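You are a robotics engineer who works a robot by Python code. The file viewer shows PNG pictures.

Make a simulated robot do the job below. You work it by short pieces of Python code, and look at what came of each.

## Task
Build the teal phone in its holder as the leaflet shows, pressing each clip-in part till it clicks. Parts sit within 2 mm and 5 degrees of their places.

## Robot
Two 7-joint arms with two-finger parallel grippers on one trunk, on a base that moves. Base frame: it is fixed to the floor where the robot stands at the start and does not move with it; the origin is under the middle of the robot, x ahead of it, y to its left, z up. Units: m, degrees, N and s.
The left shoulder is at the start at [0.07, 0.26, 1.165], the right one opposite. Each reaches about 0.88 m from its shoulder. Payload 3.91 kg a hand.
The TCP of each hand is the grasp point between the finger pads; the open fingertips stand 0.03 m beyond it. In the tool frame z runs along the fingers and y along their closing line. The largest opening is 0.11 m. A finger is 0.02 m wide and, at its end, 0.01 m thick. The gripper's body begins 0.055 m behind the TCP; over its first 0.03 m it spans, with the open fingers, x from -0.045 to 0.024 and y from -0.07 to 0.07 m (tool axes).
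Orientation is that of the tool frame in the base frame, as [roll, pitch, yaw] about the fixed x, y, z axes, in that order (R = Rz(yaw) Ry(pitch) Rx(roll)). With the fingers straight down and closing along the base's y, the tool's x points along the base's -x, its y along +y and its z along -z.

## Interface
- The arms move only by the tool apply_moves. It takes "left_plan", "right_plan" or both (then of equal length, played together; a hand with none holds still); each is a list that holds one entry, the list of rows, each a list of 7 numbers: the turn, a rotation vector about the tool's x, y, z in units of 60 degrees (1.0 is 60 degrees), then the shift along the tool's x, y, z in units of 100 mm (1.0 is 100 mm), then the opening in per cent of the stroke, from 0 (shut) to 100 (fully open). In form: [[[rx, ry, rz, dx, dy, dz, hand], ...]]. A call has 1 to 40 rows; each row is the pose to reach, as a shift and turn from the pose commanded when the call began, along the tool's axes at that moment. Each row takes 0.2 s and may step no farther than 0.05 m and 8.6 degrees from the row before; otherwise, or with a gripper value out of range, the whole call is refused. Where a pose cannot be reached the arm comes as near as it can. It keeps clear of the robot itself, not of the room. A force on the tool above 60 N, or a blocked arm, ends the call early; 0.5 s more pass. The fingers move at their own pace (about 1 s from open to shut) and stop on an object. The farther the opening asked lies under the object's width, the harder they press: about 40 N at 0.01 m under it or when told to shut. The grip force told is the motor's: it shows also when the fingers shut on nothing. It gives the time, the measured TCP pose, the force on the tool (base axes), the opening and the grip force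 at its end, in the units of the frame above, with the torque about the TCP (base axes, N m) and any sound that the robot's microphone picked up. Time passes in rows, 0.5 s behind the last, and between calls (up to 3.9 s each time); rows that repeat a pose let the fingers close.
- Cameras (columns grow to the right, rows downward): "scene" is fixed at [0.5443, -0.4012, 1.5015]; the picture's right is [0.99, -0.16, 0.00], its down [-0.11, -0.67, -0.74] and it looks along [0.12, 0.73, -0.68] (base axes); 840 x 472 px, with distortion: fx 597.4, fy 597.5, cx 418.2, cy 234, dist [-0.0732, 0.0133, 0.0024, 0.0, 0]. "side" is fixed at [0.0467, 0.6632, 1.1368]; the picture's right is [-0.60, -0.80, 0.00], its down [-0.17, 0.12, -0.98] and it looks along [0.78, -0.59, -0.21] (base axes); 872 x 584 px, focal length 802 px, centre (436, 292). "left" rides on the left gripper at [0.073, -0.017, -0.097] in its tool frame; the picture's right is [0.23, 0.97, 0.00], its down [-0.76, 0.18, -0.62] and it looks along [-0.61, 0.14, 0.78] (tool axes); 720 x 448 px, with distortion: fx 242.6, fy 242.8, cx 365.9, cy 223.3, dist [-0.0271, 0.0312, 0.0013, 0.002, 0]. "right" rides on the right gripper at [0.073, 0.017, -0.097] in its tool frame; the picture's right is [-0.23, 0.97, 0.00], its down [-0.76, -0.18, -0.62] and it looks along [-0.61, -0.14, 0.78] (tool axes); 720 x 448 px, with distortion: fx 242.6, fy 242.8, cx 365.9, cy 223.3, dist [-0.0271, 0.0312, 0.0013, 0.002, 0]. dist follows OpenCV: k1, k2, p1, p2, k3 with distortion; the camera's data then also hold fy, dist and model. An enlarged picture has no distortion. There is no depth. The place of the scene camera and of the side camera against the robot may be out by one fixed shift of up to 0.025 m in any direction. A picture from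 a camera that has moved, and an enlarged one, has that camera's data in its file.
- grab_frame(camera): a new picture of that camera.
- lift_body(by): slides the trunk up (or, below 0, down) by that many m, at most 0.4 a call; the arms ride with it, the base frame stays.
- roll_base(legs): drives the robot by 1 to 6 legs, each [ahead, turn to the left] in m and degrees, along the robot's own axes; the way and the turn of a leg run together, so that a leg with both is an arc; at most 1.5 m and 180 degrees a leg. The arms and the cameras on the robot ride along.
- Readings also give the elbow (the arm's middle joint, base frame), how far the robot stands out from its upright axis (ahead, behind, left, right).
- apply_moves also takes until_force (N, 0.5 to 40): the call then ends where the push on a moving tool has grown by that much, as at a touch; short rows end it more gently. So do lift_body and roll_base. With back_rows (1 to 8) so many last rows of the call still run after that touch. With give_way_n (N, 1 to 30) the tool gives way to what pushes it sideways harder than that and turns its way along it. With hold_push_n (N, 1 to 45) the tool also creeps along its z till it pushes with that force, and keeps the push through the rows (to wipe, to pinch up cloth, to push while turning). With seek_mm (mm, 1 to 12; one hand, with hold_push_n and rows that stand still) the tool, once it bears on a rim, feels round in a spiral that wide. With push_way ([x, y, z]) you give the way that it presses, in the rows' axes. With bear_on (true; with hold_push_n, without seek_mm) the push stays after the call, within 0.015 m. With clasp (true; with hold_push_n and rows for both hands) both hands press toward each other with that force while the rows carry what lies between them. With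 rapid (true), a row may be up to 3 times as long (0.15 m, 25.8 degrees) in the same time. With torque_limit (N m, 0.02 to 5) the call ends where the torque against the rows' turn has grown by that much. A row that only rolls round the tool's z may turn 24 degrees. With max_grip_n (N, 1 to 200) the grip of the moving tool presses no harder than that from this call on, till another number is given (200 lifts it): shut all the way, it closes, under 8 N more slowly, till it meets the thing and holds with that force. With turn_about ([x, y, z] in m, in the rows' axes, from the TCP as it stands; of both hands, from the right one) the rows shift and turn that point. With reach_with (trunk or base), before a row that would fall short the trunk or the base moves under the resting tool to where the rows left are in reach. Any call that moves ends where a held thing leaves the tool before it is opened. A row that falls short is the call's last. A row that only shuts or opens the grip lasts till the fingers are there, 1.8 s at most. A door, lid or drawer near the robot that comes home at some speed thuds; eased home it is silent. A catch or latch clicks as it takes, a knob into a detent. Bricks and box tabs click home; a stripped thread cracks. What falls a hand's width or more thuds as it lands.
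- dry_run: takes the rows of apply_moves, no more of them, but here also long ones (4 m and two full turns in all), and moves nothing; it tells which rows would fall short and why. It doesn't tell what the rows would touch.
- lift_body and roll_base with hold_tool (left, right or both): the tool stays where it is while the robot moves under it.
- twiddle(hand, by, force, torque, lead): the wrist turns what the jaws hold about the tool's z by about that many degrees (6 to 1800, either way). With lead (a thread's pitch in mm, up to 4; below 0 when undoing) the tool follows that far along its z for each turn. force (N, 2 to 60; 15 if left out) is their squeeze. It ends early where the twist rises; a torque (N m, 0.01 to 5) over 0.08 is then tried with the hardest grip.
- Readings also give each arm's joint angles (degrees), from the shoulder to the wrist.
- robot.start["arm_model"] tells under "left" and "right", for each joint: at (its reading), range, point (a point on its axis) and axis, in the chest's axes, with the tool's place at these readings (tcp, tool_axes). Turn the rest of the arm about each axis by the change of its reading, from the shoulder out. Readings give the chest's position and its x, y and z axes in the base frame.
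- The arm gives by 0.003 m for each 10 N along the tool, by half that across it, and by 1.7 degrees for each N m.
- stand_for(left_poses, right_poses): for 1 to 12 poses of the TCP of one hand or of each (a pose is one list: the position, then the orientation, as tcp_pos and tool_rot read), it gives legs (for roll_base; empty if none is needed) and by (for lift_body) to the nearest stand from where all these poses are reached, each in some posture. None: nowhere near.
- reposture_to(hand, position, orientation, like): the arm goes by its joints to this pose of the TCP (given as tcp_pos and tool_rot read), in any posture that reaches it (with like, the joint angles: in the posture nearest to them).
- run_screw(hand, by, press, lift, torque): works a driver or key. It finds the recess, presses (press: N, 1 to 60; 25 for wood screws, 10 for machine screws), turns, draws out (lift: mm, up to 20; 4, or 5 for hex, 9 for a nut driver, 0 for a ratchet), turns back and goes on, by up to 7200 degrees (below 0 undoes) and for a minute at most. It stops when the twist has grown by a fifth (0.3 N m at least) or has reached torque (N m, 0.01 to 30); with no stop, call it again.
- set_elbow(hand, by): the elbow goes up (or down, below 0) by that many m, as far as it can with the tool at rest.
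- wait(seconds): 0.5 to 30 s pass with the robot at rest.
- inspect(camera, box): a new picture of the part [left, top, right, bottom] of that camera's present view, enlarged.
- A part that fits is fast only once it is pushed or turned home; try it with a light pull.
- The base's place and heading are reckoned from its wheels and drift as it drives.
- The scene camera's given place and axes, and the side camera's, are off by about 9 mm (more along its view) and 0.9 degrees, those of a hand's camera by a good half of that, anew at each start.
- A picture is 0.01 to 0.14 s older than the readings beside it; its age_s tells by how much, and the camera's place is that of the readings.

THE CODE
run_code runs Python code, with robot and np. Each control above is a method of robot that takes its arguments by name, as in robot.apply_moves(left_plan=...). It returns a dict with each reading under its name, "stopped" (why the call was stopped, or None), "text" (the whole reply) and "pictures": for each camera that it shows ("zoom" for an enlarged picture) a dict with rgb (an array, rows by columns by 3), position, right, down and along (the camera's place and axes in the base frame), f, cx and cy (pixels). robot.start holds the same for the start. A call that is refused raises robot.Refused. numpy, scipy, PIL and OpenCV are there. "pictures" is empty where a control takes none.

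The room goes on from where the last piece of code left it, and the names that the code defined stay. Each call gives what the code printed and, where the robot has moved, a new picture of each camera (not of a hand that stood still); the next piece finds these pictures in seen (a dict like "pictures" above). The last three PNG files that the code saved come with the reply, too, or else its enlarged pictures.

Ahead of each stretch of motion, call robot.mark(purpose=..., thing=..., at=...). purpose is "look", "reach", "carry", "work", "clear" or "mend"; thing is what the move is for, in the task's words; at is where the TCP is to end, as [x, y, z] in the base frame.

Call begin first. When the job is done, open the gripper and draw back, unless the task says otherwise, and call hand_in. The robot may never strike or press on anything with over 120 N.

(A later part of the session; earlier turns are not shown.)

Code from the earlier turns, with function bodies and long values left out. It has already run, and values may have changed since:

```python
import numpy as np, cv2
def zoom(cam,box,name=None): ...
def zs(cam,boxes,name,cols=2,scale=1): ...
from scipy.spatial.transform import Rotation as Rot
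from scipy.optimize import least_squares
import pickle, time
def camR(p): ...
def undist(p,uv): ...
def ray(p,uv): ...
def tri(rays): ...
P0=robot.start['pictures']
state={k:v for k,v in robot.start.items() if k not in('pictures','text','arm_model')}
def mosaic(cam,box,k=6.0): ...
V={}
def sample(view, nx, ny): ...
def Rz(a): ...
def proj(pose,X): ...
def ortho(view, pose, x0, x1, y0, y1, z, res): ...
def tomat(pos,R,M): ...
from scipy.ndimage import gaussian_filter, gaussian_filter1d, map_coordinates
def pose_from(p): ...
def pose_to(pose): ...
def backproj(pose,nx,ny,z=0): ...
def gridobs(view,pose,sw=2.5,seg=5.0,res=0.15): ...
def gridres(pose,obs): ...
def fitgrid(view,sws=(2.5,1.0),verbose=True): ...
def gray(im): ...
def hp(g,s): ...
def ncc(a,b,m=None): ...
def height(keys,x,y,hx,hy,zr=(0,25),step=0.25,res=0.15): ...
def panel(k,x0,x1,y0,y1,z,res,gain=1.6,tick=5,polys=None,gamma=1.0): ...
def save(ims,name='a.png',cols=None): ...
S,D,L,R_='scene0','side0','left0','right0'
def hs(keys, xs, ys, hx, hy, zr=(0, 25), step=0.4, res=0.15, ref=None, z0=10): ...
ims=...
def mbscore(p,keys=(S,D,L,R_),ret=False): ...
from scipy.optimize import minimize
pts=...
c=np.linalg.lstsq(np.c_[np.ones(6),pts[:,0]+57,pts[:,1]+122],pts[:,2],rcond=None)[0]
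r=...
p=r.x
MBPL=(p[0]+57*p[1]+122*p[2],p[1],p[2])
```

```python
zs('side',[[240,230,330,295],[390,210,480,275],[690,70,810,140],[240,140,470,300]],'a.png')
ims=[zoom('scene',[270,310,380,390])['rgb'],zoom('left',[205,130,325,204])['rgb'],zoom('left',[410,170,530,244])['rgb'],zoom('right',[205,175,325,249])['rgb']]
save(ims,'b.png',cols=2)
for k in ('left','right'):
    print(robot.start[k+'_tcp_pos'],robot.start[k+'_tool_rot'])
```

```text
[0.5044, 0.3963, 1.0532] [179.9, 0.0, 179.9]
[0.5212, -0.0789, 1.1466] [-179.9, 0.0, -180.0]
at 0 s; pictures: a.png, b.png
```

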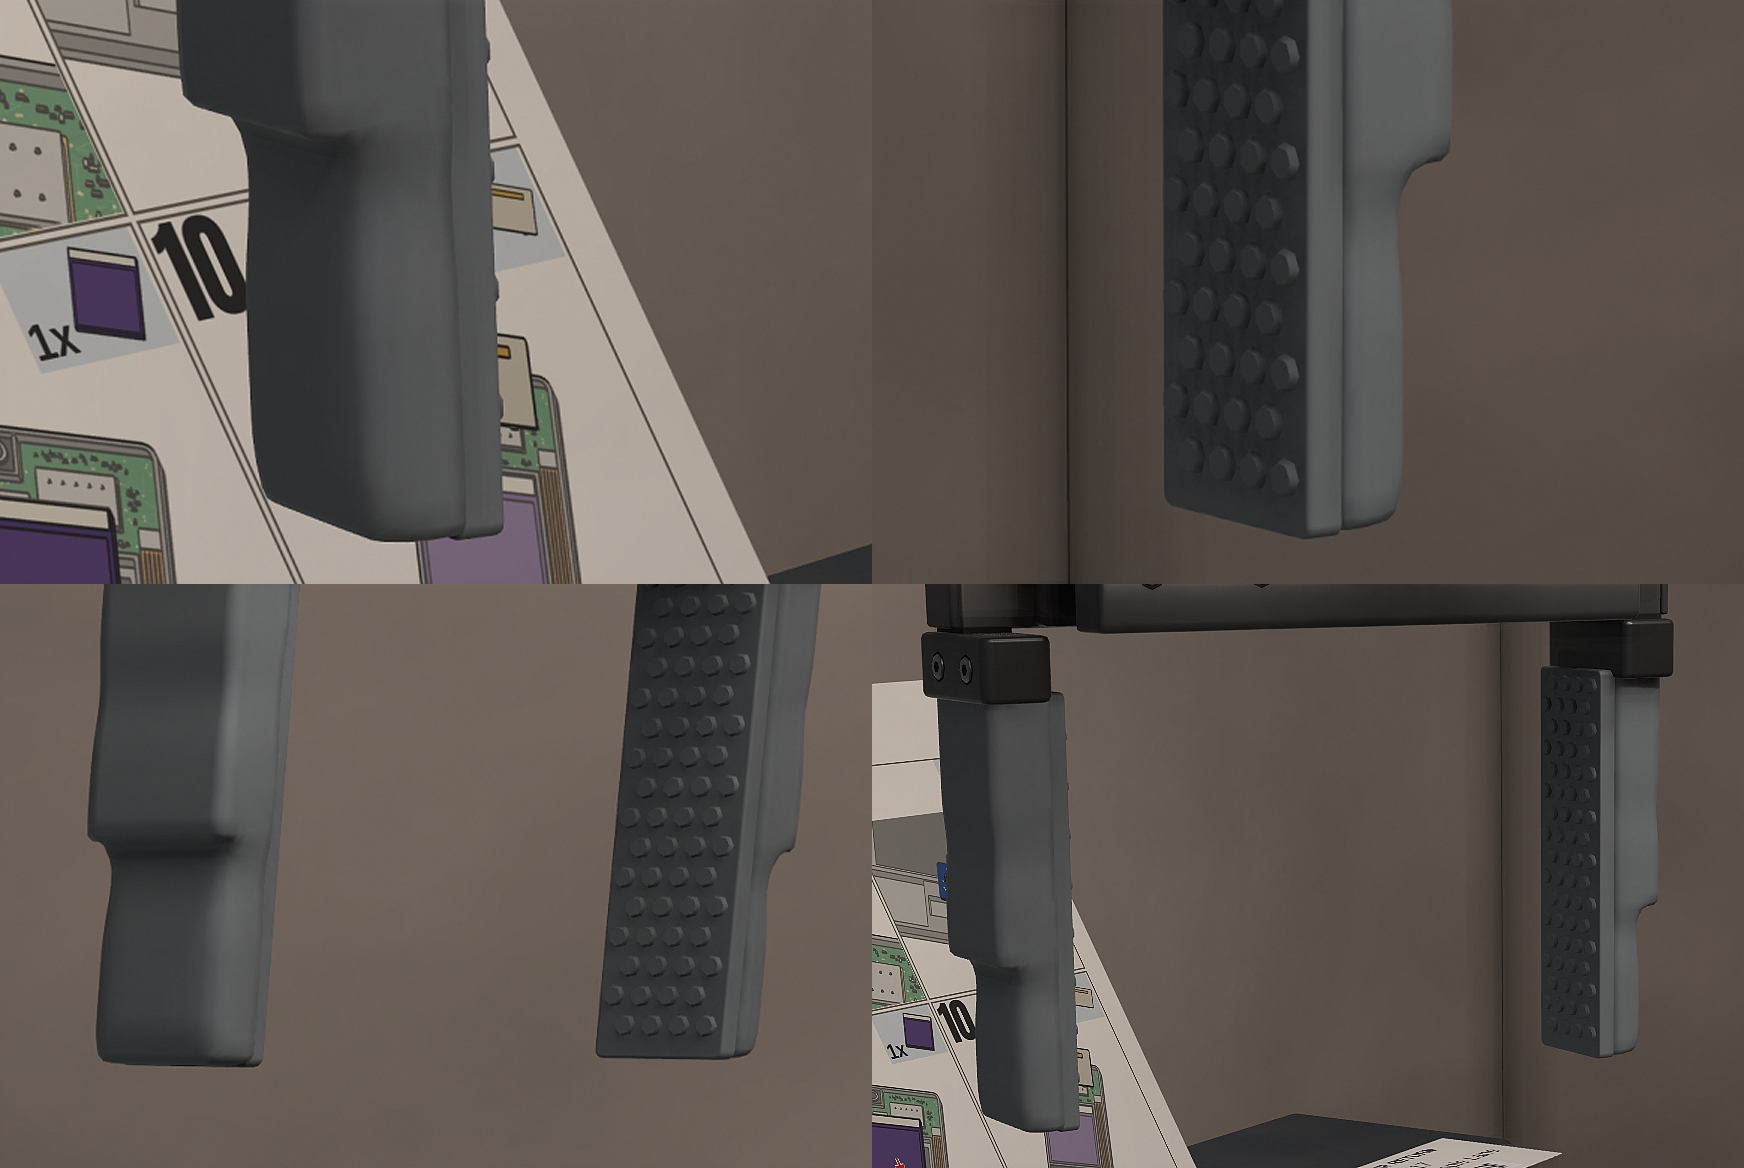

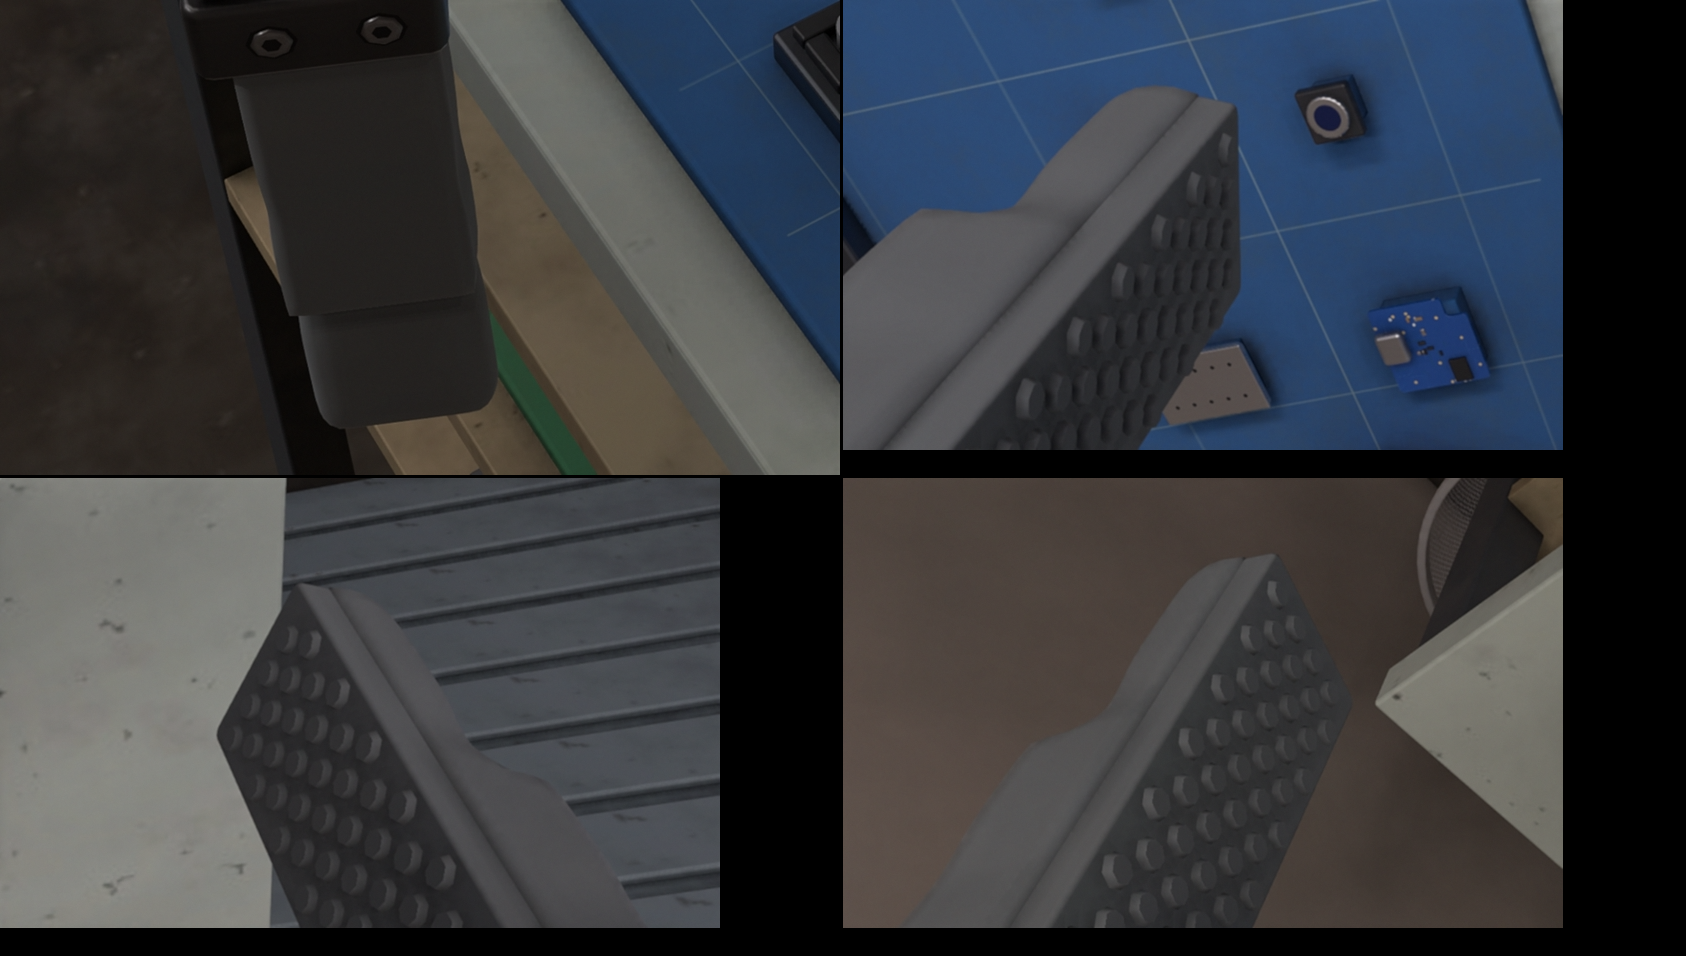

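```python
AM=robot.start['arm_model']
def fk(hand,q):
    m=AM[hand]; T=np.eye(4); pts=[]
    for i in range(7):
        a=np.array(m['axis'][i]); a/=np.linalg.norm(a); p=np.array(m['point'][i])
        pts.append(T[:3,:3]@p+T[:3,3])
        Rr=Rot.from_rotvec(a*np.radians(q[i]-m['at'][i])).as_matrix()
        A=np.eye(4);A[:3,:3]=Rr;A[:3,3]=p-Rr@p; T=T@A
    return T[:3,:3]@np.array(m['tcp'])+T[:3,3], T[:3,:3]@np.array(m['tool_axes']).T, pts
RD=np.diag([-1.,1,-1])
def ik(hand,p,Rt,q0):
    rg=np.array(AM[hand]['range']); mid=rg.mean(1); half=(rg[:,1]-rg[:,0])/2
    def f(q):
        a,b,_=fk(hand,q)
        return np.r_[(a-p)*1000,Rot.from_matrix(b@Rt.T).as_rotvec()*300,0.5*((q-mid)/half)**5]
    r=least_squares(f,np.clip(q0,rg[:,0]+1,rg[:,1]-1),bounds=(rg[:,0],rg[:,1]),max_nfev=60)
    return r.x,np.linalg.norm(r.fun[:6]),np.minimum(r.x-rg[:,0],rg[:,1]-r.x).min()
MB=(np.array([0.709,0.158,0.807]),Rz(24.3))
def m2b(p): return MB[0]+MB[1]@np.array(p,float)/1000
POSES=dict(mb=(-55,-135,-83),mbp=(15,-15,-90),sh=(10,115,-90),cam=(-55,180,-90),port=(10,180,0),portp=(-92,-21,-90),spk=(-110,150,0),spkp=(-92,20,0),cab=(28,-104,0),cabp=(-42,-29,0),bat=(83,155,-31),plate=(104,34,-90),cov=(61,-165,0))
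def rp(x,y,phi,z=40): return list(m2b([x,y,z]))+[180,0,((180+24.3+phi+180)%360)-180]
ps=[rp(*v) for k,v in POSES.items() if k!='spkp']
print(robot.stand_for(left_poses=ps)); print(robot.stand_for(right_poses=ps))
for c,uvs in (('left',[(465,0),(457,190),(297,32),(100,77)]),('side',[(691,349),(520,574),(600,460)]),('scene',[(310,270),(440,465),(250,197)])):
    k=c+'0'
    for uv in uvs:
        n=undist(P0[c],uv)[0]; print(c,uv,np.round(backproj(V[k]['pose'],n[0],n[1],-4)))
```

```text
{'stopped': None, 'text': 'legs: [[0.0, -45.0], [0.3182, 0.0], [0.0, 45.0]]\nby: 0.0', 'legs': [[0.0, -45.0], [0.3182, 0.0], [0.0, 45.0]], 'by': 0.0, 'pictures': {}}
{'stopped': None, 'text': 'legs: [[0.0, 45.0], [0.2121, 0.0], [0.0, -15.0]]\nby: 0.0', 'legs': [[0.0, 45.0], [0.2121, 0.0], [0.0, -15.0]], 'by': 0.0, 'pictures': {}}
left (465, 0) [-163.  424.   -4.]
left (457, 190) [ 73. 424.  -4.]
left (297, 32) [-174.  240.   -4.]
left (100, 77) [-176.  -12.   -4.]
side (691, 349) [-177. -402.   -4.]
side (520, 574) [-193.  255.   -4.]
side (600, 460) [-182.   33.   -4.]
scene (310, 270) [-163.  195.   -4.]
scene (440, 465) [-172. -171.   -4.]
scene (250, 197) [-175.  413.   -4.]
at 0 s; pictures: scene, side
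```

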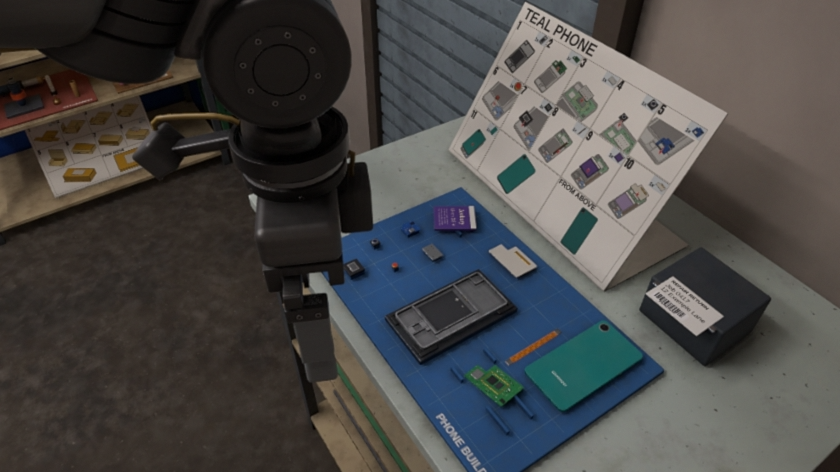

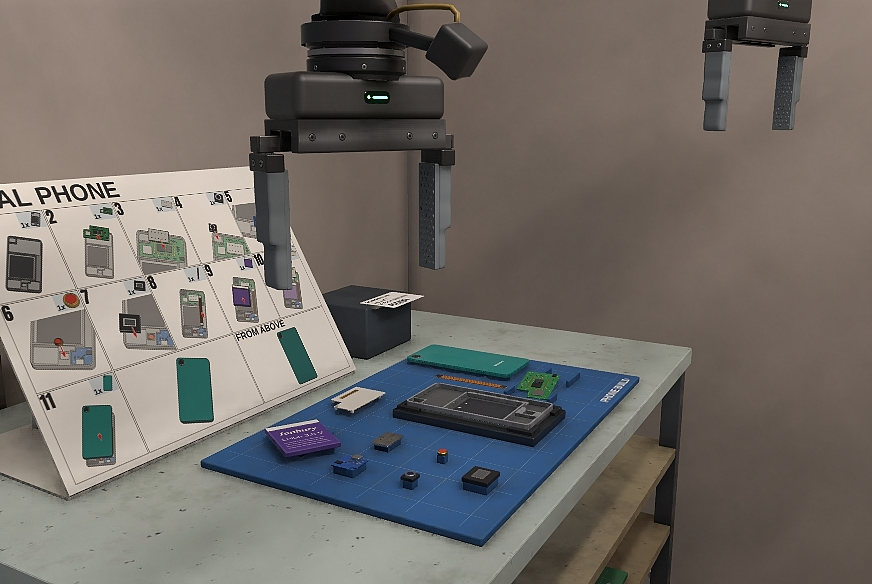

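```python
def evalstand(hand,bx,by,hd,zc,names):
    out=[]; q=np.array(AM[hand]['at'])
    for n in names:
        x,y,phi=POSES[n]
        p=Rz(-hd)@(np.array([x-bx,y-by,0])/1000); p[2]=0.807+0.045-zc
        best=None
        for q0 in (q,np.array([60,60,-60,70,0,0,0.]),np.array([100,50,-100,70,-40,30,60 if hand=='left' else -60.])):
            r=ik(hand,p,Rz(phi-hd)@RD,q0)
            if best is None or (r[1]<0.5,r[2])>(best[1]<0.5,best[2]): best=r
        out.append((n,round(best[2]) if best[1]<0.5 else 'X%d'%best[1],np.round(best[0]).astype(int)))
    return out
t=time.time()
for hand,bx,by,hd,zc in (('left',-520,-130,0,1.165),('left',-520,-130,0,1.05),('left',-510,-60,-10,1.08),('right',-520,130,0,1.08)):
    o=evalstand(hand,bx,by,hd,zc,list(POSES))
    print(hand,bx,by,hd,zc,[(a,b) for a,b,c in o],time.time()-t)
    print('   ',[(a,list(map(int,c))) for a,b,c in o if a in('mbp','cov','spk','cabp')])
```

```text
left -520 -130 0 1.165 [('mb', 19), ('mbp', 20), ('sh', 19), ('cam', 17), ('port', 16), ('portp', 21), ('spk', 0), ('spkp', 'X36'), ('cab', 5), ('cabp', 'X87'), ('bat', 18), ('plate', 18), ('cov', 9)] 8.26289987564087
    [('mbp', [100, 12, -118, 92, -64, 9, 80]), ('spk', [95, 44, -108, 127, -76, -6, 172]), ('cabp', [19, -7, -20, 106, 0, -115, 21]), ('cov', [93, -14, -113, 52, -73, 17, 158])]
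left -520 -130 0 1.05 [('mb', 21), ('mbp', 20), ('sh', 17), ('cam', 15), ('port', 14), ('portp', 23), ('spk', 'X160'), ('spkp', 'X51'), ('cab', 1), ('cabp', 'X27'), ('bat', 15), ('plate', 17), ('cov', 10)] 15.381925821304321
    [('mbp', [115, 12, -119, 97, -64, 22, 84]), ('spk', [56, 49, -101, 144, 84, -115, 14]), ('cabp', [103, 16, -97, 101, -84, 14, 172]), ('cov', [108, -13, -116, 59, -73, 31, 162])]
left -510 -60 -10 1.08 [('mb', 22), ('mbp', 20), ('sh', 17), ('cam', 12), ('port', 4), ('portp', 18), ('spk', 'X63'), ('spkp', 'X97'), ('cab', 'X18'), ('cabp', 'X69'), ('bat', 16), ('plate', 18), ('cov', 0)] 21.802353143692017
    [('mbp', [112, 16, -118, 104, -64, 16, 97]), ('spk', [132, 44, -147, 136, -48, 6, 172]), ('cabp', [98, 19, -97, 98, -84, 13, 172]), ('cov', [104, -7, -111, 64, -75, 22, 172])]
right -520 130 0 1.08 [('mb', 19), ('mbp', 20), ('sh', 21), ('cam', 14), ('port', 2), ('portp', 20), ('spk', 16), ('spkp', 7), ('cab', 'X127'), ('cabp', 'X3'), ('bat', 7), ('plate', 20), ('cov', 15)] 28.432019472122192
    [('mbp', [112, 16, -120, 98, -64, 17, -99]), ('spk', [116, -6, -114, 109, -56, 16, -156]), ('cabp', [129, 7, -147, 116, -31, 17, -172]), ('cov', [111, 30, -122, 88, -69, 18, 146])]
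at 0 s; pictures: none, as the robot has not moved
```

```python
POSES=dict(mb=(-55,-135,-83),mbp=(15,-15,-90),sh=(10,115,-90),cam=(-55,180,-90),port=(10,180,-90),portp=(-92,-21,-180),port0=(10,180,0),spk=(-110,150,-90),spkp=(-92,20,-90),cab=(28,-104,-180),cabp=(-42,-29,-180),bat=(83,155,-121),plate=(104,34,-90),cov=(61,-165,-180),covp=(-35,0,-180))
for hand,bx,by,hd,zc in (('right',-525,108,0,1.165),('right',-525,108,0,1.08)):
    o=evalstand(hand,bx,by,hd,zc,list(POSES))
    print(hand,bx,by,hd,zc)
    for a,b,c in o: print('   ',a,b,list(map(int,c)))
for uv in [(115,0),(300,170)]:
    n=undist(P0['right'],uv)[0]; print(np.round(backproj(V[R_]['pose'],n[0],n[1],-807)))
for uv in [(450,150),(604,290)]:
    n=undist(P0['scene'],uv)[0]; print('leaflet foot',np.round(backproj(V[S]['pose'],n[0],n[1],-4)))
```

```text
right -525 108 0 1.165
    mb 21 [105, 31, -126, 114, -60, 1, -107]
    mbp 20 [100, 13, -118, 92, -64, 9, -101]
    sh 17 [98, -6, -117, 77, -65, 14, -96]
    cam 10 [98, -13, -113, 82, -66, 11, -84]
    port 7 [97, -16, -116, 64, -67, 18, -98]
    portp 21 [101, 16, -118, 117, -63, -1, 9]
    port0 0 [106, -21, -136, 71, -43, 30, -172]
    spk 14 [100, -9, -113, 100, -64, 6, -72]
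    spkp 22 [102, 9, -118, 114, -62, 1, -78]
    cab 19 [100, 24, -119, 93, -65, 8, -22]
    cabp 21 [101, 17, -118, 107, -63, 3, -2]
    bat 1 [95, -22, -129, 40, -65, 33, -82]
    plate 18 [96, -3, -122, 56, -66, 22, -118]
    cov 18 [99, 28, -120, 83, -66, 11, -34]
    covp 21 [101, 12, -118, 103, -63, 5, -1]
right -525 108 0 1.08
    mb 21 [117, 32, -124, 118, -63, 11, -105]
    mbp 20 [111, 13, -119, 96, -64, 18, -98]
    sh 18 [110, -5, -117, 82, -64, 24, -92]
    cam 10 [111, -13, -112, 87, -64, 22, -80]
    port 7 [108, -16, -117, 69, -66, 28, -94]
    portp 22 [114, 17, -116, 122, -62, 10, 12]
    port0 1 [117, -19, -133, 75, -44, 37, -171]
    spk 15 [113, -8, -110, 104, -62, 16, -68]
    spkp 24 [114, 10, -116, 118, -60, 12, -75]
    cab 18 [112, 23, -121, 96, -66, 17, -19]
    cabp 21 [113, 17, -118, 111, -63, 14, 1]
    bat 3 [106, -20, -129, 46, -65, 41, -78]
    plate 19 [107, -3, -126, 62, -65, 32, -114]
    cov 17 [111, 27, -124, 87, -67, 20, -32]
    covp 21 [113, 13, -117, 107, -63, 15, 2]
[-962. -814. -807.]
[ -79. -767. -807.]
leaflet foot [201. 336.  -4.]
leaflet foot [187. -82.  -4.]
at 0 s; pictures: none, as the robot has not moved
```

```python
o=evalstand('right',-526,122,7.7,1.165,list(POSES)); print([(a,b) for a,b,c in o])
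V['sideF0']=mosaic('side',[680,45,825,142]); V['sideF0']['pose']=V[D]['pose']
V['rightF0']=mosaic('right',[185,135,600,290]); V['rightF0']['pose']=V[R_]['pose']
V['sceneF0']=mosaic('scene',[250,250,390,395]); V['sceneF0']['pose']=V[S]['pose']
print([len(V[k]['tiles']) for k in ('sideF0','rightF0','sceneF0')])
# nominal camera-in-tool
def Rtool(rpy): return Rot.from_euler('xyz',rpy,degrees=True).as_matrix()
Rt=Rtool(state['right_tool_rot']); pt=np.array(state['right_tcp_pos'])
CT_nom=(Rt.T@(V[R_]['pos']-pt)*1000, Rt.T@V[R_]['R']); print(CT_nom)
def tool_from_cam(campose,CT):
    R=campose[1]@CT[1].T
    return campose[0]-R@CT[0],R
def toolview(view,toolpose):
    # pose of that camera in the tool's frame
    p,R=view['pose']; return (toolpose[1].T@(p-toolpose[0]),toolpose[1].T@R)
def padpanel(view,pose_t,y,res=0.06,gain=3.0,zr=(5,36),xr=(-15,15)):
    zs_=np.arange(zr[0],zr[1],res); xs=np.arange(xr[0],xr[1],res)
    X,Z=np.meshgrid(xs,zs_)
    im,m=sample(view,*proj(pose_t,np.stack([X,np.full_like(X,y),Z],-1)))
    im=np.clip(im*gain,0,255).astype(np.uint8).copy()
    pts=np.array([[-10,zr[0]],[-10,30],[10,30],[10,zr[0]]]); pts=(pts-[xr[0],zr[0]])/res
    cv2.polylines(im,[np.round(pts*16).astype(np.int32)],False,(255,60,60),1,cv2.LINE_AA,4)
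    return im
T0=tool_from_cam(V[R_]['pose'],CT_nom); print(T0)
save([padpanel(V['rightF0'],CT_nom,-55),padpanel(V['rightF0'],CT_nom,55),padpanel(V['sideF0'],toolview(V['sideF0'],T0),-55)])
```

```text
[('mb', 18), ('mbp', 23), ('sh', 21), ('cam', 21), ('port', 20), ('portp', 18), ('port0', 2), ('spk', 22), ('spkp', 21), ('cab', 18), ('cabp', 19), ('bat', 18), ('plate', 23), ('cov', 17), ('covp', 20)]
[1, 12, 2]
(array([ 72.5       ,  17.03032789, -97.2298716 ]), array([[-2.27777254e-01, -7.61841226e-01, -6.06395472e-01],
       [ 9.73713264e-01, -1.78183637e-01, -1.41891056e-01],
       [ 4.87055813e-05, -6.22774869e-01,  7.82401086e-01]]))
(array([-268.47750039, -138.3829201 ,  341.95088714]), array([[-0.91394664,  0.40562097, -0.01315923],
       [ 0.40574115,  0.91395119, -0.00820659],
       [ 0.00869813, -0.01283963, -0.99987974]]))
at 0 s; pictures: a.png
```

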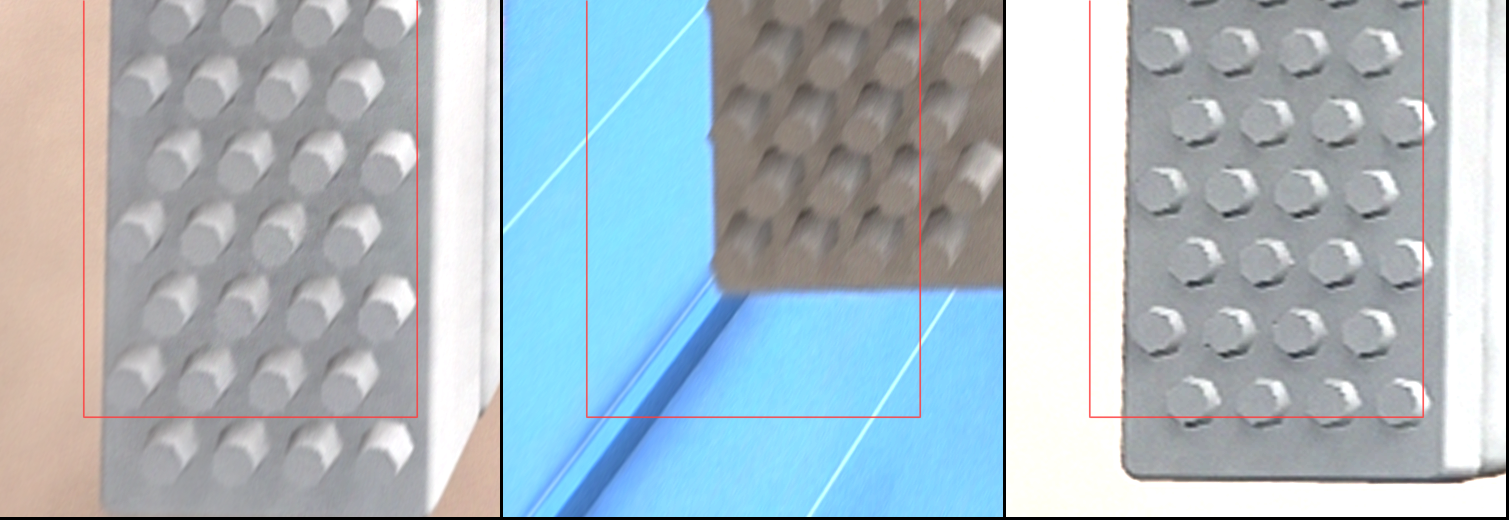

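```python
def edge_obs(view,pose,A,B,search=1.0,n=12,sign=0,chan=None,sm=1.0):
    # finds the edge near the 3D segment A-B; search in mm at that depth. returns normalised points
    A=np.array(A,float);B=np.array(B,float)
    a=np.array(proj(pose,A)); b=np.array(proj(pose,B))
    dep=(((A+B)/2-pose[0])@pose[1])[2]
    t=(b-a)/np.linalg.norm(b-a); nn=np.array([-t[1],t[0]])
    f=view['tiles'][0]['f']; st=0.5/f
    offs=np.arange(-search/dep,search/dep,st)
    Ln=np.linalg.norm(b-a); m=max(2,int(Ln*f/n))
    s=(np.arange(n*m)+0.5)/(n*m)
    P=a+s[:,None,None]*(b-a)+offs[None,:,None]*nn
    im,ok=sample(view,P[...,0],P[...,1])
    out=[]
    for i in range(n):
        if not ok[i*m:(i+1)*m].all(): continue
        pr=im[i*m:(i+1)*m].mean(0)
        g=gaussian_filter1d(pr,2.0*sm,axis=0,order=1,mode='nearest')
        if chan is None: g=np.linalg.norm(g,axis=1) if sign==0 else sign*g.sum(1)
        else: g=np.abs(g@np.array(chan)) if sign==0 else sign*(g@np.array(chan))
        j=np.argmax(g)
        if j<2 or j>len(g)-3 or g[j]<0.25: continue
        o=offs[j]+st*0.5*(g[j-1]-g[j+1])/(g[j-1]-2*g[j]+g[j+1])
        out.append(a+s[i*m:(i+1)*m].mean()*(b-a)+o*nn)
    return np.array(out).reshape(-1,2)
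def line_res(pose,A,B,pts):
    A=np.array(A,float);B=np.array(B,float)
    a=np.array(proj(pose,A)); b=np.array(proj(pose,B)); dep=(((A+B)/2-pose[0])@pose[1])[2]
    t=(b-a)/np.linalg.norm(b-a); nn=np.array([-t[1],t[0]])
    return (pts-a)@nn*dep
def pp(pose,y,px): return np.array(proj(pose,[-15+px[0]*0.06,y,5+px[1]*0.06]))
ps0=toolview(V['sideF0'],T0)
man=[('h',pp(CT_nom,-55,(103,514)),[-10,-55.5,30]),('h',pp(CT_nom,-55,(427,514)),[10,-55.5,30]),('h',pp(CT_nom,55,(213,293)),[-10,55.5,30]),
     ('s',pp(ps0,-55,(117,479)),[-10,-55.5,30]),('s',pp(ps0,-55,(440,480)),[10,-55.5,30])]
def poses(p):
    CT=pose_from(p); T=tool_from_cam(V[R_]['pose'],CT)
    return dict(h=CT,s=toolview(V['sideF0'],T)),T
def f(p):
    Ps,T=poses(p)
    return np.r_[np.concatenate([(np.array(proj(Ps[c],X))-n)*(150 if c=='h' else 900) for c,n,X in man]),(T[1][:2,2]-(Rz(-24.3)@Rt)[:2,2])*300]
r=least_squares(f,pose_to(CT_nom),x_scale=[1,1,1,.01,.01,.01]); print(np.round(r.fun,2)); CT=pose_from(r.x); print(CT[0])
Ps,T=poses(r.x)
save([padpanel(V['rightF0'],CT,-55.5,0.12,zr=(-40,36)),padpanel(V['rightF0'],CT,55.5,0.12,zr=(-40,36)),padpanel(V['sideF0'],Ps['s'],-55.5,0.12,gain=2,zr=(-40,36)),padpanel(V['sideF0'],Ps['s'],55.5,0.12,gain=2,zr=(-40,36),xr=(-30,15))])
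```

```text
[ 0.28  0.17  0.02 -0.7  -0.56 -0.03 -0.49 -0.32  0.1  -0.2   0.02  0.07]
[  69.25550409   16.18134723 -100.52046058]
at 0 s; pictures: a.png
```

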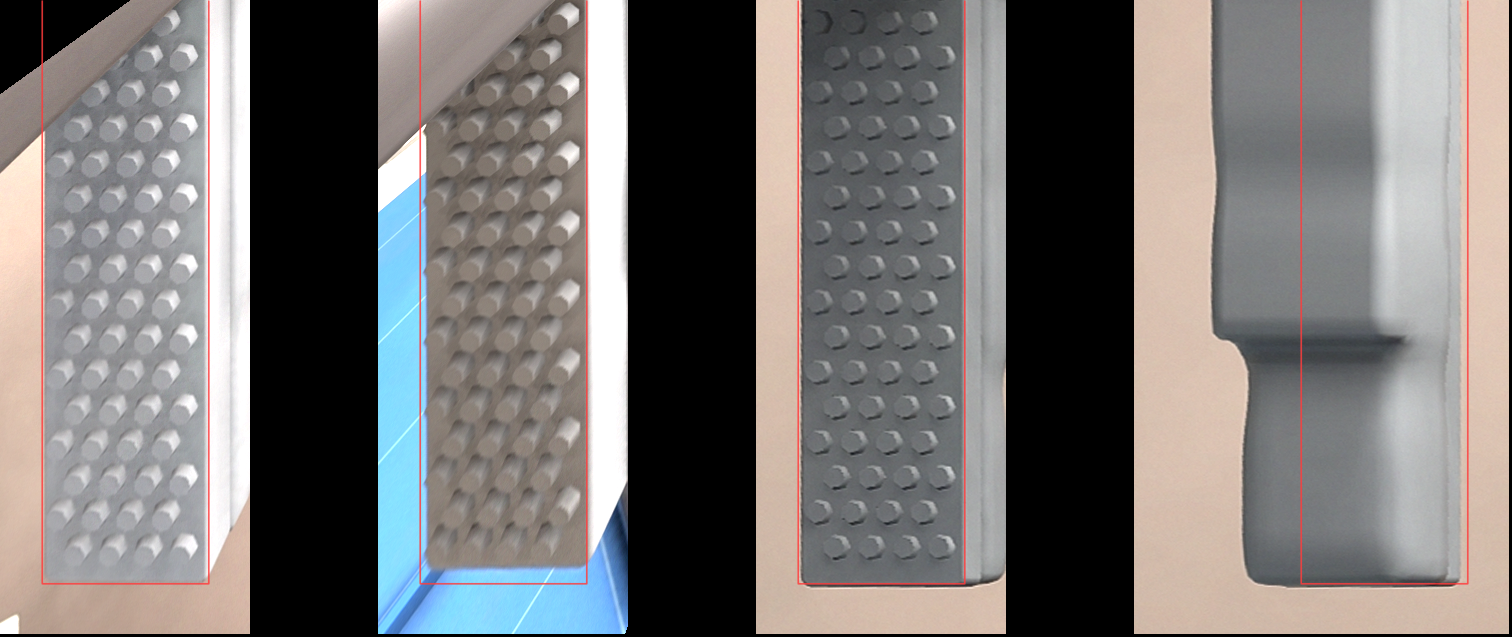

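```python
def padsegs(h,wx):
    return [('h',[-wx,-h,-12],[-wx,-h,28]),('h',[-8,-h,30],[8,-h,30]),('h',[wx,-h,-35],[wx,-h,27]),
            ('h',[-wx,h,-12],[-wx,h,28]),('h',[-8,h,30],[8,h,30]),('h',[wx,h,-35],[wx,h,27]),
            ('s',[-wx,-h,-30],[-wx,-h,28]),('s',[wx,-h,-35],[wx,-h,27]),('s',[-8,-h,30],[8,-h,30]),
            ('s',[wx,h,-35],[wx,h,27]),('s',[2,h,30],[8,h,30])]
VW=dict(h=V['rightF0'],s=V['sideF0'])
p=np.r_[pose_to(CT),55.5,9.8]
for it,sr in enumerate((1.0,0.5,0.4)):
    Ps,T=poses(p[:6])
    ob=[edge_obs(VW[c],Ps[c],A,B,search=sr if c=='h' else sr*1.2) for c,A,B in padsegs(p[6],p[7])]
    def f(p,split=False):
        Ps,T=poses(p[:6])
        rs=[line_res(Ps[c],A,B,o) for (c,A,B),o in zip(padsegs(p[6],p[7]),ob)]
        if split: return rs
        return np.concatenate(rs)
    r=least_squares(f,p,x_scale=[1,1,1,.01,.01,.01,1,1],loss='soft_l1',f_scale=0.05); p=r.x
    print(np.round(p[[0,1,2,6,7]],2),[(len(x),round(float(np.median(x)),2),round(float(np.std(x)),2)) for x in f(p,True)])
CT=pose_from(p); Ps,T=poses(p[:6])
print('tool in mat',T[0],np.round(Rot.from_matrix(T[1]).as_euler('xyz',degrees=True),2))
Rm=Rt@T[1].T; print('mat in base',pt-Rm@T[0]/1000,np.round(Rot.from_matrix(Rm).as_euler('xyz',degrees=True),2))
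print('rot off nominal',np.degrees(Rot.from_matrix(CT[1]@CT_nom[1].T).as_rotvec()))
save([padpanel(V['rightF0'],CT,-p[6],0.1,zr=(-10,36)),padpanel(V['rightF0'],CT,p[6],0.1,zr=(-10,36)),padpanel(V['sideF0'],Ps['s'],-p[6],0.1,gain=2,zr=(-10,36)),padpanel(V['sideF0'],Ps['s'],p[6],0.1,gain=2,zr=(-10,36))])
```

```text
[  69.57   16.05 -100.84   55.85    9.77] [(12, 0.07, 0.0), (12, -0.04, 0.04), (12, 0.22, 0.04), (12, -0.03, 0.01), (12, 0.18, 0.01), (12, -0.01, 0.05), (12, -0.1, 0.01), (12, -0.04, 0.01), (12, 0.0, 0.01), (12, -0.03, 0.01), (12, 0.04, 0.03)]
[  69.58   16.04 -100.84   55.85    9.77] [(12, 0.07, 0.01), (12, -0.05, 0.04), (12, 0.22, 0.03), (12, -0.03, 0.01), (12, 0.18, 0.01), (12, -0.01, 0.05), (12, -0.1, 0.02), (12, -0.04, 0.02), (12, 0.0, 0.01), (12, -0.03, 0.01), (12, 0.04, 0.02)]
[  69.57   16.04 -100.84   55.84    9.77] [(12, 0.07, 0.01), (12, -0.04, 0.04), (12, 0.21, 0.03), (12, -0.03, 0.01), (12, 0.18, 0.01), (12, -0.01, 0.05), (12, -0.1, 0.02), (12, -0.04, 0.02), (12, 0.0, 0.01), (12, -0.03, 0.01), (12, 0.05, 0.03)]
tool in mat [-269.78279633 -135.86101241  338.72569387] [-1.7995e+02 -3.0000e-02  1.5575e+02]
mat in base [0.71152877 0.1554843  0.80775634] [-0.06 -0.   24.25]
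rot off nominal [ 0.68782837  0.46924897 -0.31655168]
at 0 s; pictures: a.png
```

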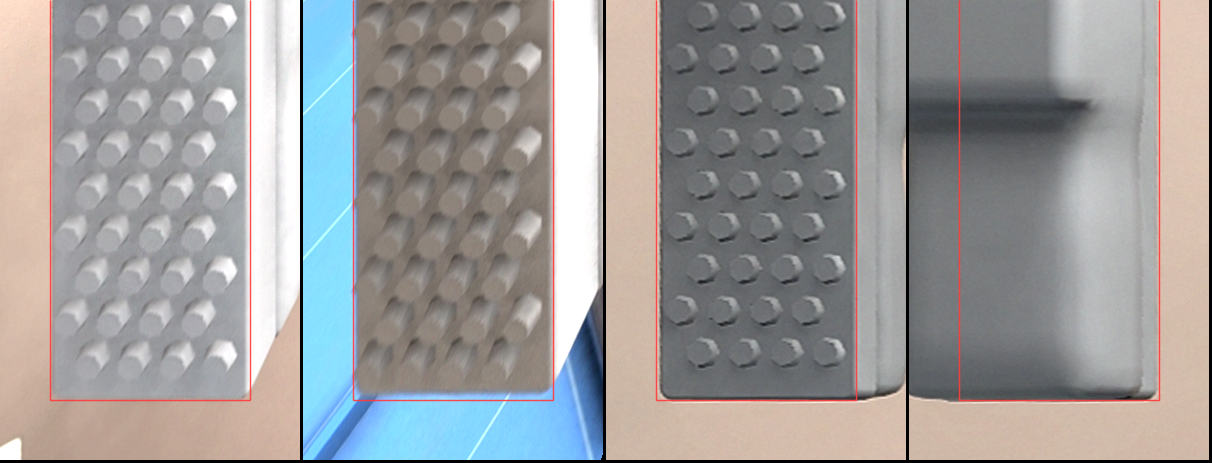

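```python
MB=(pt-Rz(24.25)@T[0]/1000,Rz(24.25))
def upd(r,show=True):
    global state
    state={k:v for k,v in r.items() if k not in('pictures','text')}
    if show:
        p,R=tool_read()
        extra=[l for l in r['text'].split('\n') if not any(l.startswith(s) for s in ('t:','left_','right_','trunk travel','robot x','stands out','chest'))]
        print('t',r.get('t'),'tip',np.round(p+R[:,2]*30,2),'ang',np.round(angs(R),2),'w',r['right_gripper_width'],'grip',r['right_grasp_force'],'F',r['right_ft_force'],'M',r['right_moment'],'q',r['right_joint angles'],'| stopped:',r['stopped'],'|',extra)
    return r
def tool_read():
    p=MB[1].T@(np.array(state['right_tcp_pos'])-MB[0])*1000
    return p,MB[1].T@Rtool(state['right_tool_rot'])
def angs(R): return Rot.from_matrix(R@RD).as_euler('zxy',degrees=True)  # yaw first, then tilt about mat X, Y
def Rang(phi,tx=0,ty=0): return Rot.from_euler('zxy',[phi,tx,ty],degrees=True).as_matrix()@RD
robot.mark(purpose='reach',thing='main board',at=[float(x) for x in m2b([0,114,339])])
r=upd(robot.roll_base(legs=[[0.19,32.0]]))
print(r['text'])
```

```text
t 2.1 tip [ -2.07 112.75 309.73] ang [ 7.65 -0.11  0.09] w 0.1099 grip 0.0 F [-0.3, 0.4, 0.3] M [0.0, 0.03, 0.0] q [147.9, -2.4, -143.9, 93.2, -29.8, 55.1, -172.5] | stopped: None | []
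t: 2.1
left_tcp_pos: [0.3985, 0.6507, 1.0536]
left_tool_rot: [180.0, 0.0, -148.3]
left_ft_force: [-0.2, -0.1, 0.1]
left_moment: [0.02, -0.01, 0.0]
left_gripper_width: 0.1099
left_grasp_force: 0.0
left_joint angles: [128.3, 47.1, -121.4, 100.9, -83.7, 24.3, 138.0]
left_elbow: [0.1561, 0.6506, 1.3245]
right_tcp_pos: [0.6632, 0.2578, 1.1476]
right_tool_rot: [-179.9, -0.1, -148.1]
right_ft_force: [-0.3, 0.4, 0.3]
right_moment: [0.0, 0.03, 0.0]
right_gripper_width: 0.1099
right_grasp_force: 0.0
right_joint angles: [147.9, -2.4, -143.9, 93.2, -29.8, 55.1, -172.5]
right_elbow: [0.5468, 0.0138, 1.4678]
trunk travel left (down, up): [-0.675, 0.265]
robot x, y, heading: [0.1745, 0.0511, 32.0]
stands out: [0.567, 0.284, 0.6, 0.326]
chest position: [0.1785, 0.0498, 1.1647]
chest axes: [[0.8494, 0.5278, 0.0007], [-0.5278, 0.8494, 0.0009], [-0.0001, -0.0012, 1.0]]
at 2 s; pictures: scene, right, left, side
```

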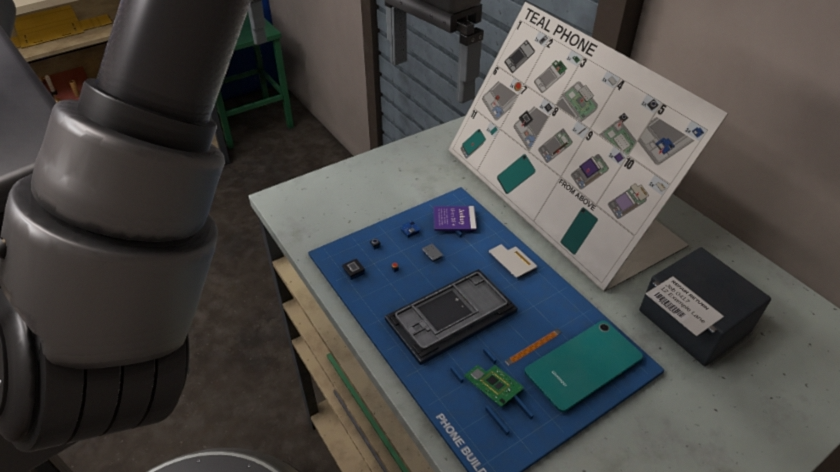

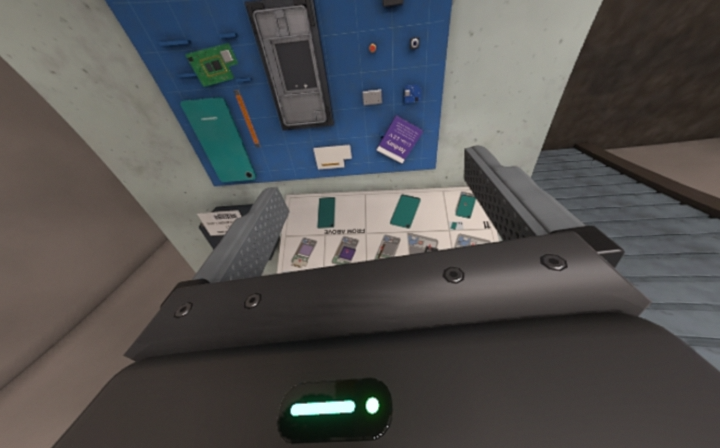

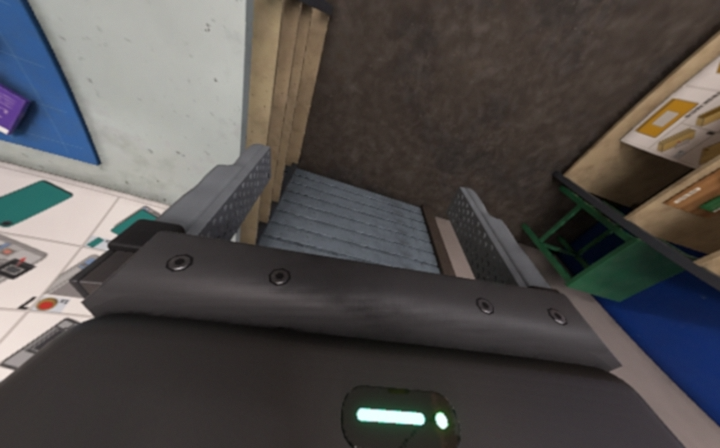

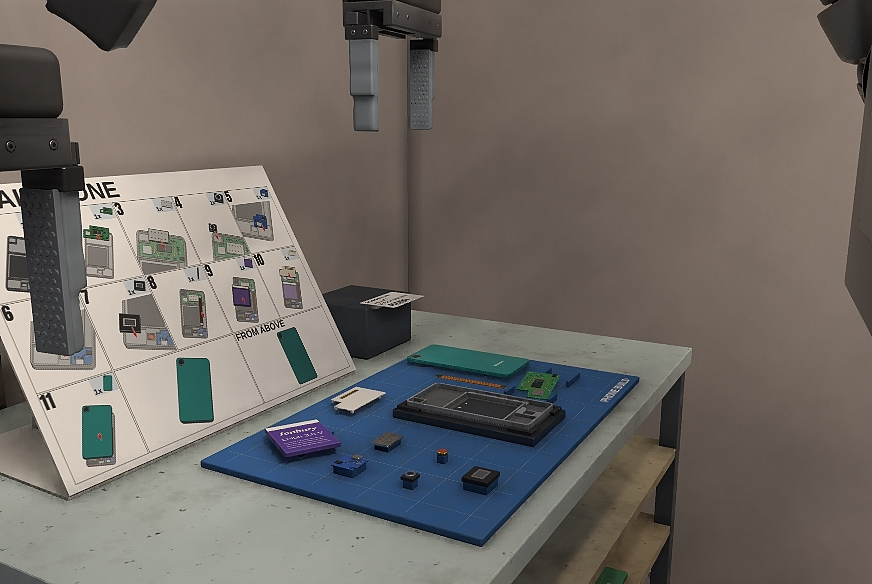

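```python
def cam_from_tool(T): return (T[0]+T[1]@CT[0],T[1]@CT[1])
def handview(name,box,k=6.0,sws=(2.5,0.8),setMB=True,verbose=True):
    global MB,TM
    v=mosaic('right',box,k); v['pose']=cam_from_tool(tool_read()); V[name]=v
    fitgrid(v,sws,verbose)
    T=tool_from_cam(v['pose'],CT); v['tool']=T; TM=T
    pr,Rr=tool_read()
    print('tip',np.round(T[0]+T[1][:,2]*30,2),'ang',np.round(angs(T[1]),2),' minus reading',np.round(T[0]+T[1][:,2]*30-pr-Rr[:,2]*30,2),np.round(angs(T[1])-angs(Rr),2))
    return v
v=mosaic('right',[105,0,460,190]); v['pose']=cam_from_tool(tool_read()); V['r1']=v
fitgrid(v,(7,2.5,0.8))
T=tool_from_cam(v['pose'],CT); print(T[0],angs(T[1]))
Rt=Rtool(state['right_tool_rot']); pt=np.array(state['right_tcp_pos']); Rm=Rt@T[1].T
e=Rot.from_matrix(Rm).as_euler('xyz',degrees=True); print(e)
MB=(pt-Rz(e[2])@T[0]/1000,Rz(e[2])); print(MB[0])
save([zoom('side',[215,180,305,245])['rgb'],zoom('side',[240,245,340,315])['rgb']],'b.png')
save([panel('r1',-115,50,-45,45,17.5,0.16,gain=2.0)])
```

```text
right 463 mad 0.027 pos [-71.61 117.84 440.23] sd [0.04 0.05 0.02]
[ -0.48359976 111.29009583 339.41798893] [ 7.64258833  0.05159459 -0.02418585]
[-0.16400571  0.10999814 24.25734553]
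[0.70936285 0.15653446 0.80818201]
at 2 s; pictures: b.png, a.png
```

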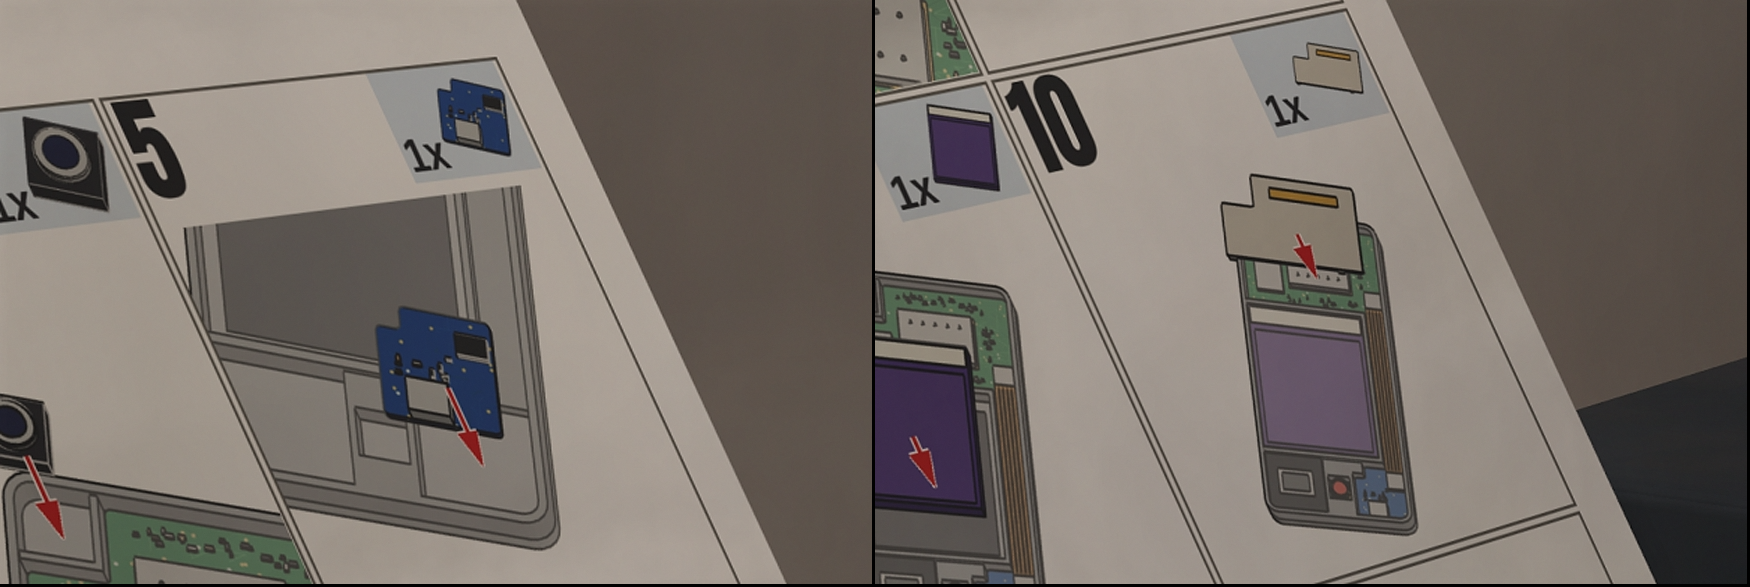

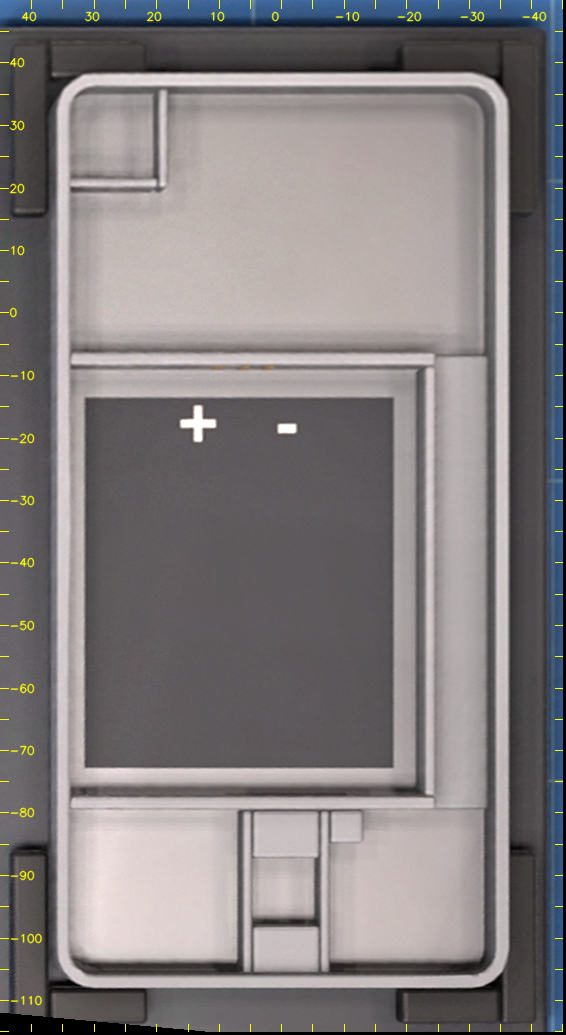

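```python
from scipy.signal import find_peaks
def prof(k,ax,lo,hi,a0,a1,z,thr=0.25,res=0.04,top=6):
    v=V[k] if isinstance(k,str) else k
    s=np.arange(lo,hi,res); al=np.linspace(a0,a1,40)
    A,O=np.meshgrid(al,s,indexing='ij'); P=np.zeros(A.shape+(3,)); P[...,ax]=O; P[...,1-ax]=A; P[...,2]=z
    im,m=sample(v,*proj(v['pose'],P)); pr=im.mean(0)
    g=gaussian_filter1d(pr,2.5,axis=0,order=1,mode='nearest'); gn=np.linalg.norm(g,axis=1)
    pk,_=find_peaks(gn,height=gn.max()*thr); pk=sorted(pk[np.argsort(-gn[pk])][:top])
    return ' '.join('%.2f%s'%(s[j],'+' if g[j].sum()>0 else '-') for j in pk)
for nm,args in dict(top=(0,34,40,-20,10,18.8),bot=(0,-110,-103,10,25,18.8),leftw=(1,32,38,0,15,18.8),rightw=(1,-38,-32,0,15,18.8),leftw2=(1,32,38,-75,-60,18.8),rightw2=(1,-38,-32,-75,-60,18.8),
   bw1=(0,-10,-4,-20,-5,17.6),bw2=(0,-81,-75,12,28,17.6),bw3=(1,-27,-20,-70,-50,17.6),camX=(0,18,23,22,30,17),camY=(1,16,22,23,33,17),
   vibX=(0,-101,-85,-3,2,16.8),vibY=(1,-10,8,-96,-90,16.8),ledge=(0,-82,-76,-31,-27,15.5),ledge2=(0,-10,-4,-31,-27,15.5)).items():
    print(nm,' | '.join(k+': '+prof(k,*args,top=5) for k in ('r1',S,D)))
save([panel('r1',40,130,105,200,13.05,0.16),panel('r1',78,132,-5,72,9.15,0.16,gain=1.0),panel('r1',-25,80,-115,-95,1.2,0.16),panel('r1',-20,142,-210,-120,9.5,0.28)])
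```

```text
top r1: 34.68- 36.00+ 38.08- | scene0: 35.92+ 38.00- | side0: 35.72+ 36.32- 37.72-
bot r1: -107.88+ -105.92- -103.88+ | scene0: -109.72+ -108.04+ -106.20- | side0: -108.48+ -106.16-
leftw r1: 34.36+ 36.16- 37.16- | scene0: 33.96+ 36.00- | side0: 34.92+ 36.96-
rightw r1: -35.88+ -33.80- | scene0: -35.96+ -33.96- | side0: -36.12- -35.12+ -33.00-
leftw2 r1: 32.08+ 34.48+ 36.16- 37.16- | scene0: 33.96+ 36.00- | side0: 34.88+ 36.96-
rightw2 r1: -35.88+ -33.76- -32.32+ | scene0: -36.08+ | side0: -35.04+ -32.96-
bw1 r1: -9.08- -8.28+ -6.44- -5.76+ | scene0: -8.12+ -6.36- | side0: -8.64+ -7.84+ -5.96-
bw2 r1: -79.52- -79.16+ -77.52- -75.72+ -75.24+ | scene0: -79.12+ -77.36- | side0: -78.92+ -77.12-
bw3 r1: -24.32+ -23.00- -21.40+ | scene0: -26.16- -24.04+ -22.56- -22.08- | side0: -25.40+ -23.60- -22.84+ -22.24-
camX r1: 19.36- 20.32+ 21.44- 22.08+ | scene0: 18.12- 20.44+ 21.64- | side0: 20.64+ 21.96-
camY r1: 18.36+ 19.48- 20.44+ | scene0: 18.48+ 19.76- | side0: 17.48+ 19.08- 20.40-
vibX r1: -98.28- -97.88- -96.96+ -86.96+ | scene0: -98.28- -88.68- -87.08+ | side0: -98.32- -87.12+
vibY r1: -6.48- -5.40+ 4.88+ 5.92- 6.88+ | scene0: -9.88- -7.72+ -6.44- 2.40- 4.68+ | side0: -7.80+ -6.16- 2.24+ 4.60+ 6.20-
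ledge r1: -79.56- -79.16+ | scene0: -80.32- -79.48+ | side0: -81.36+ -80.44+ -79.72+ -76.72+
ledge2 r1: -6.68- -6.20+ | scene0: -6.80- | side0: -5.60- -5.08+
at 2 s; pictures: none, as the robot has not moved
```

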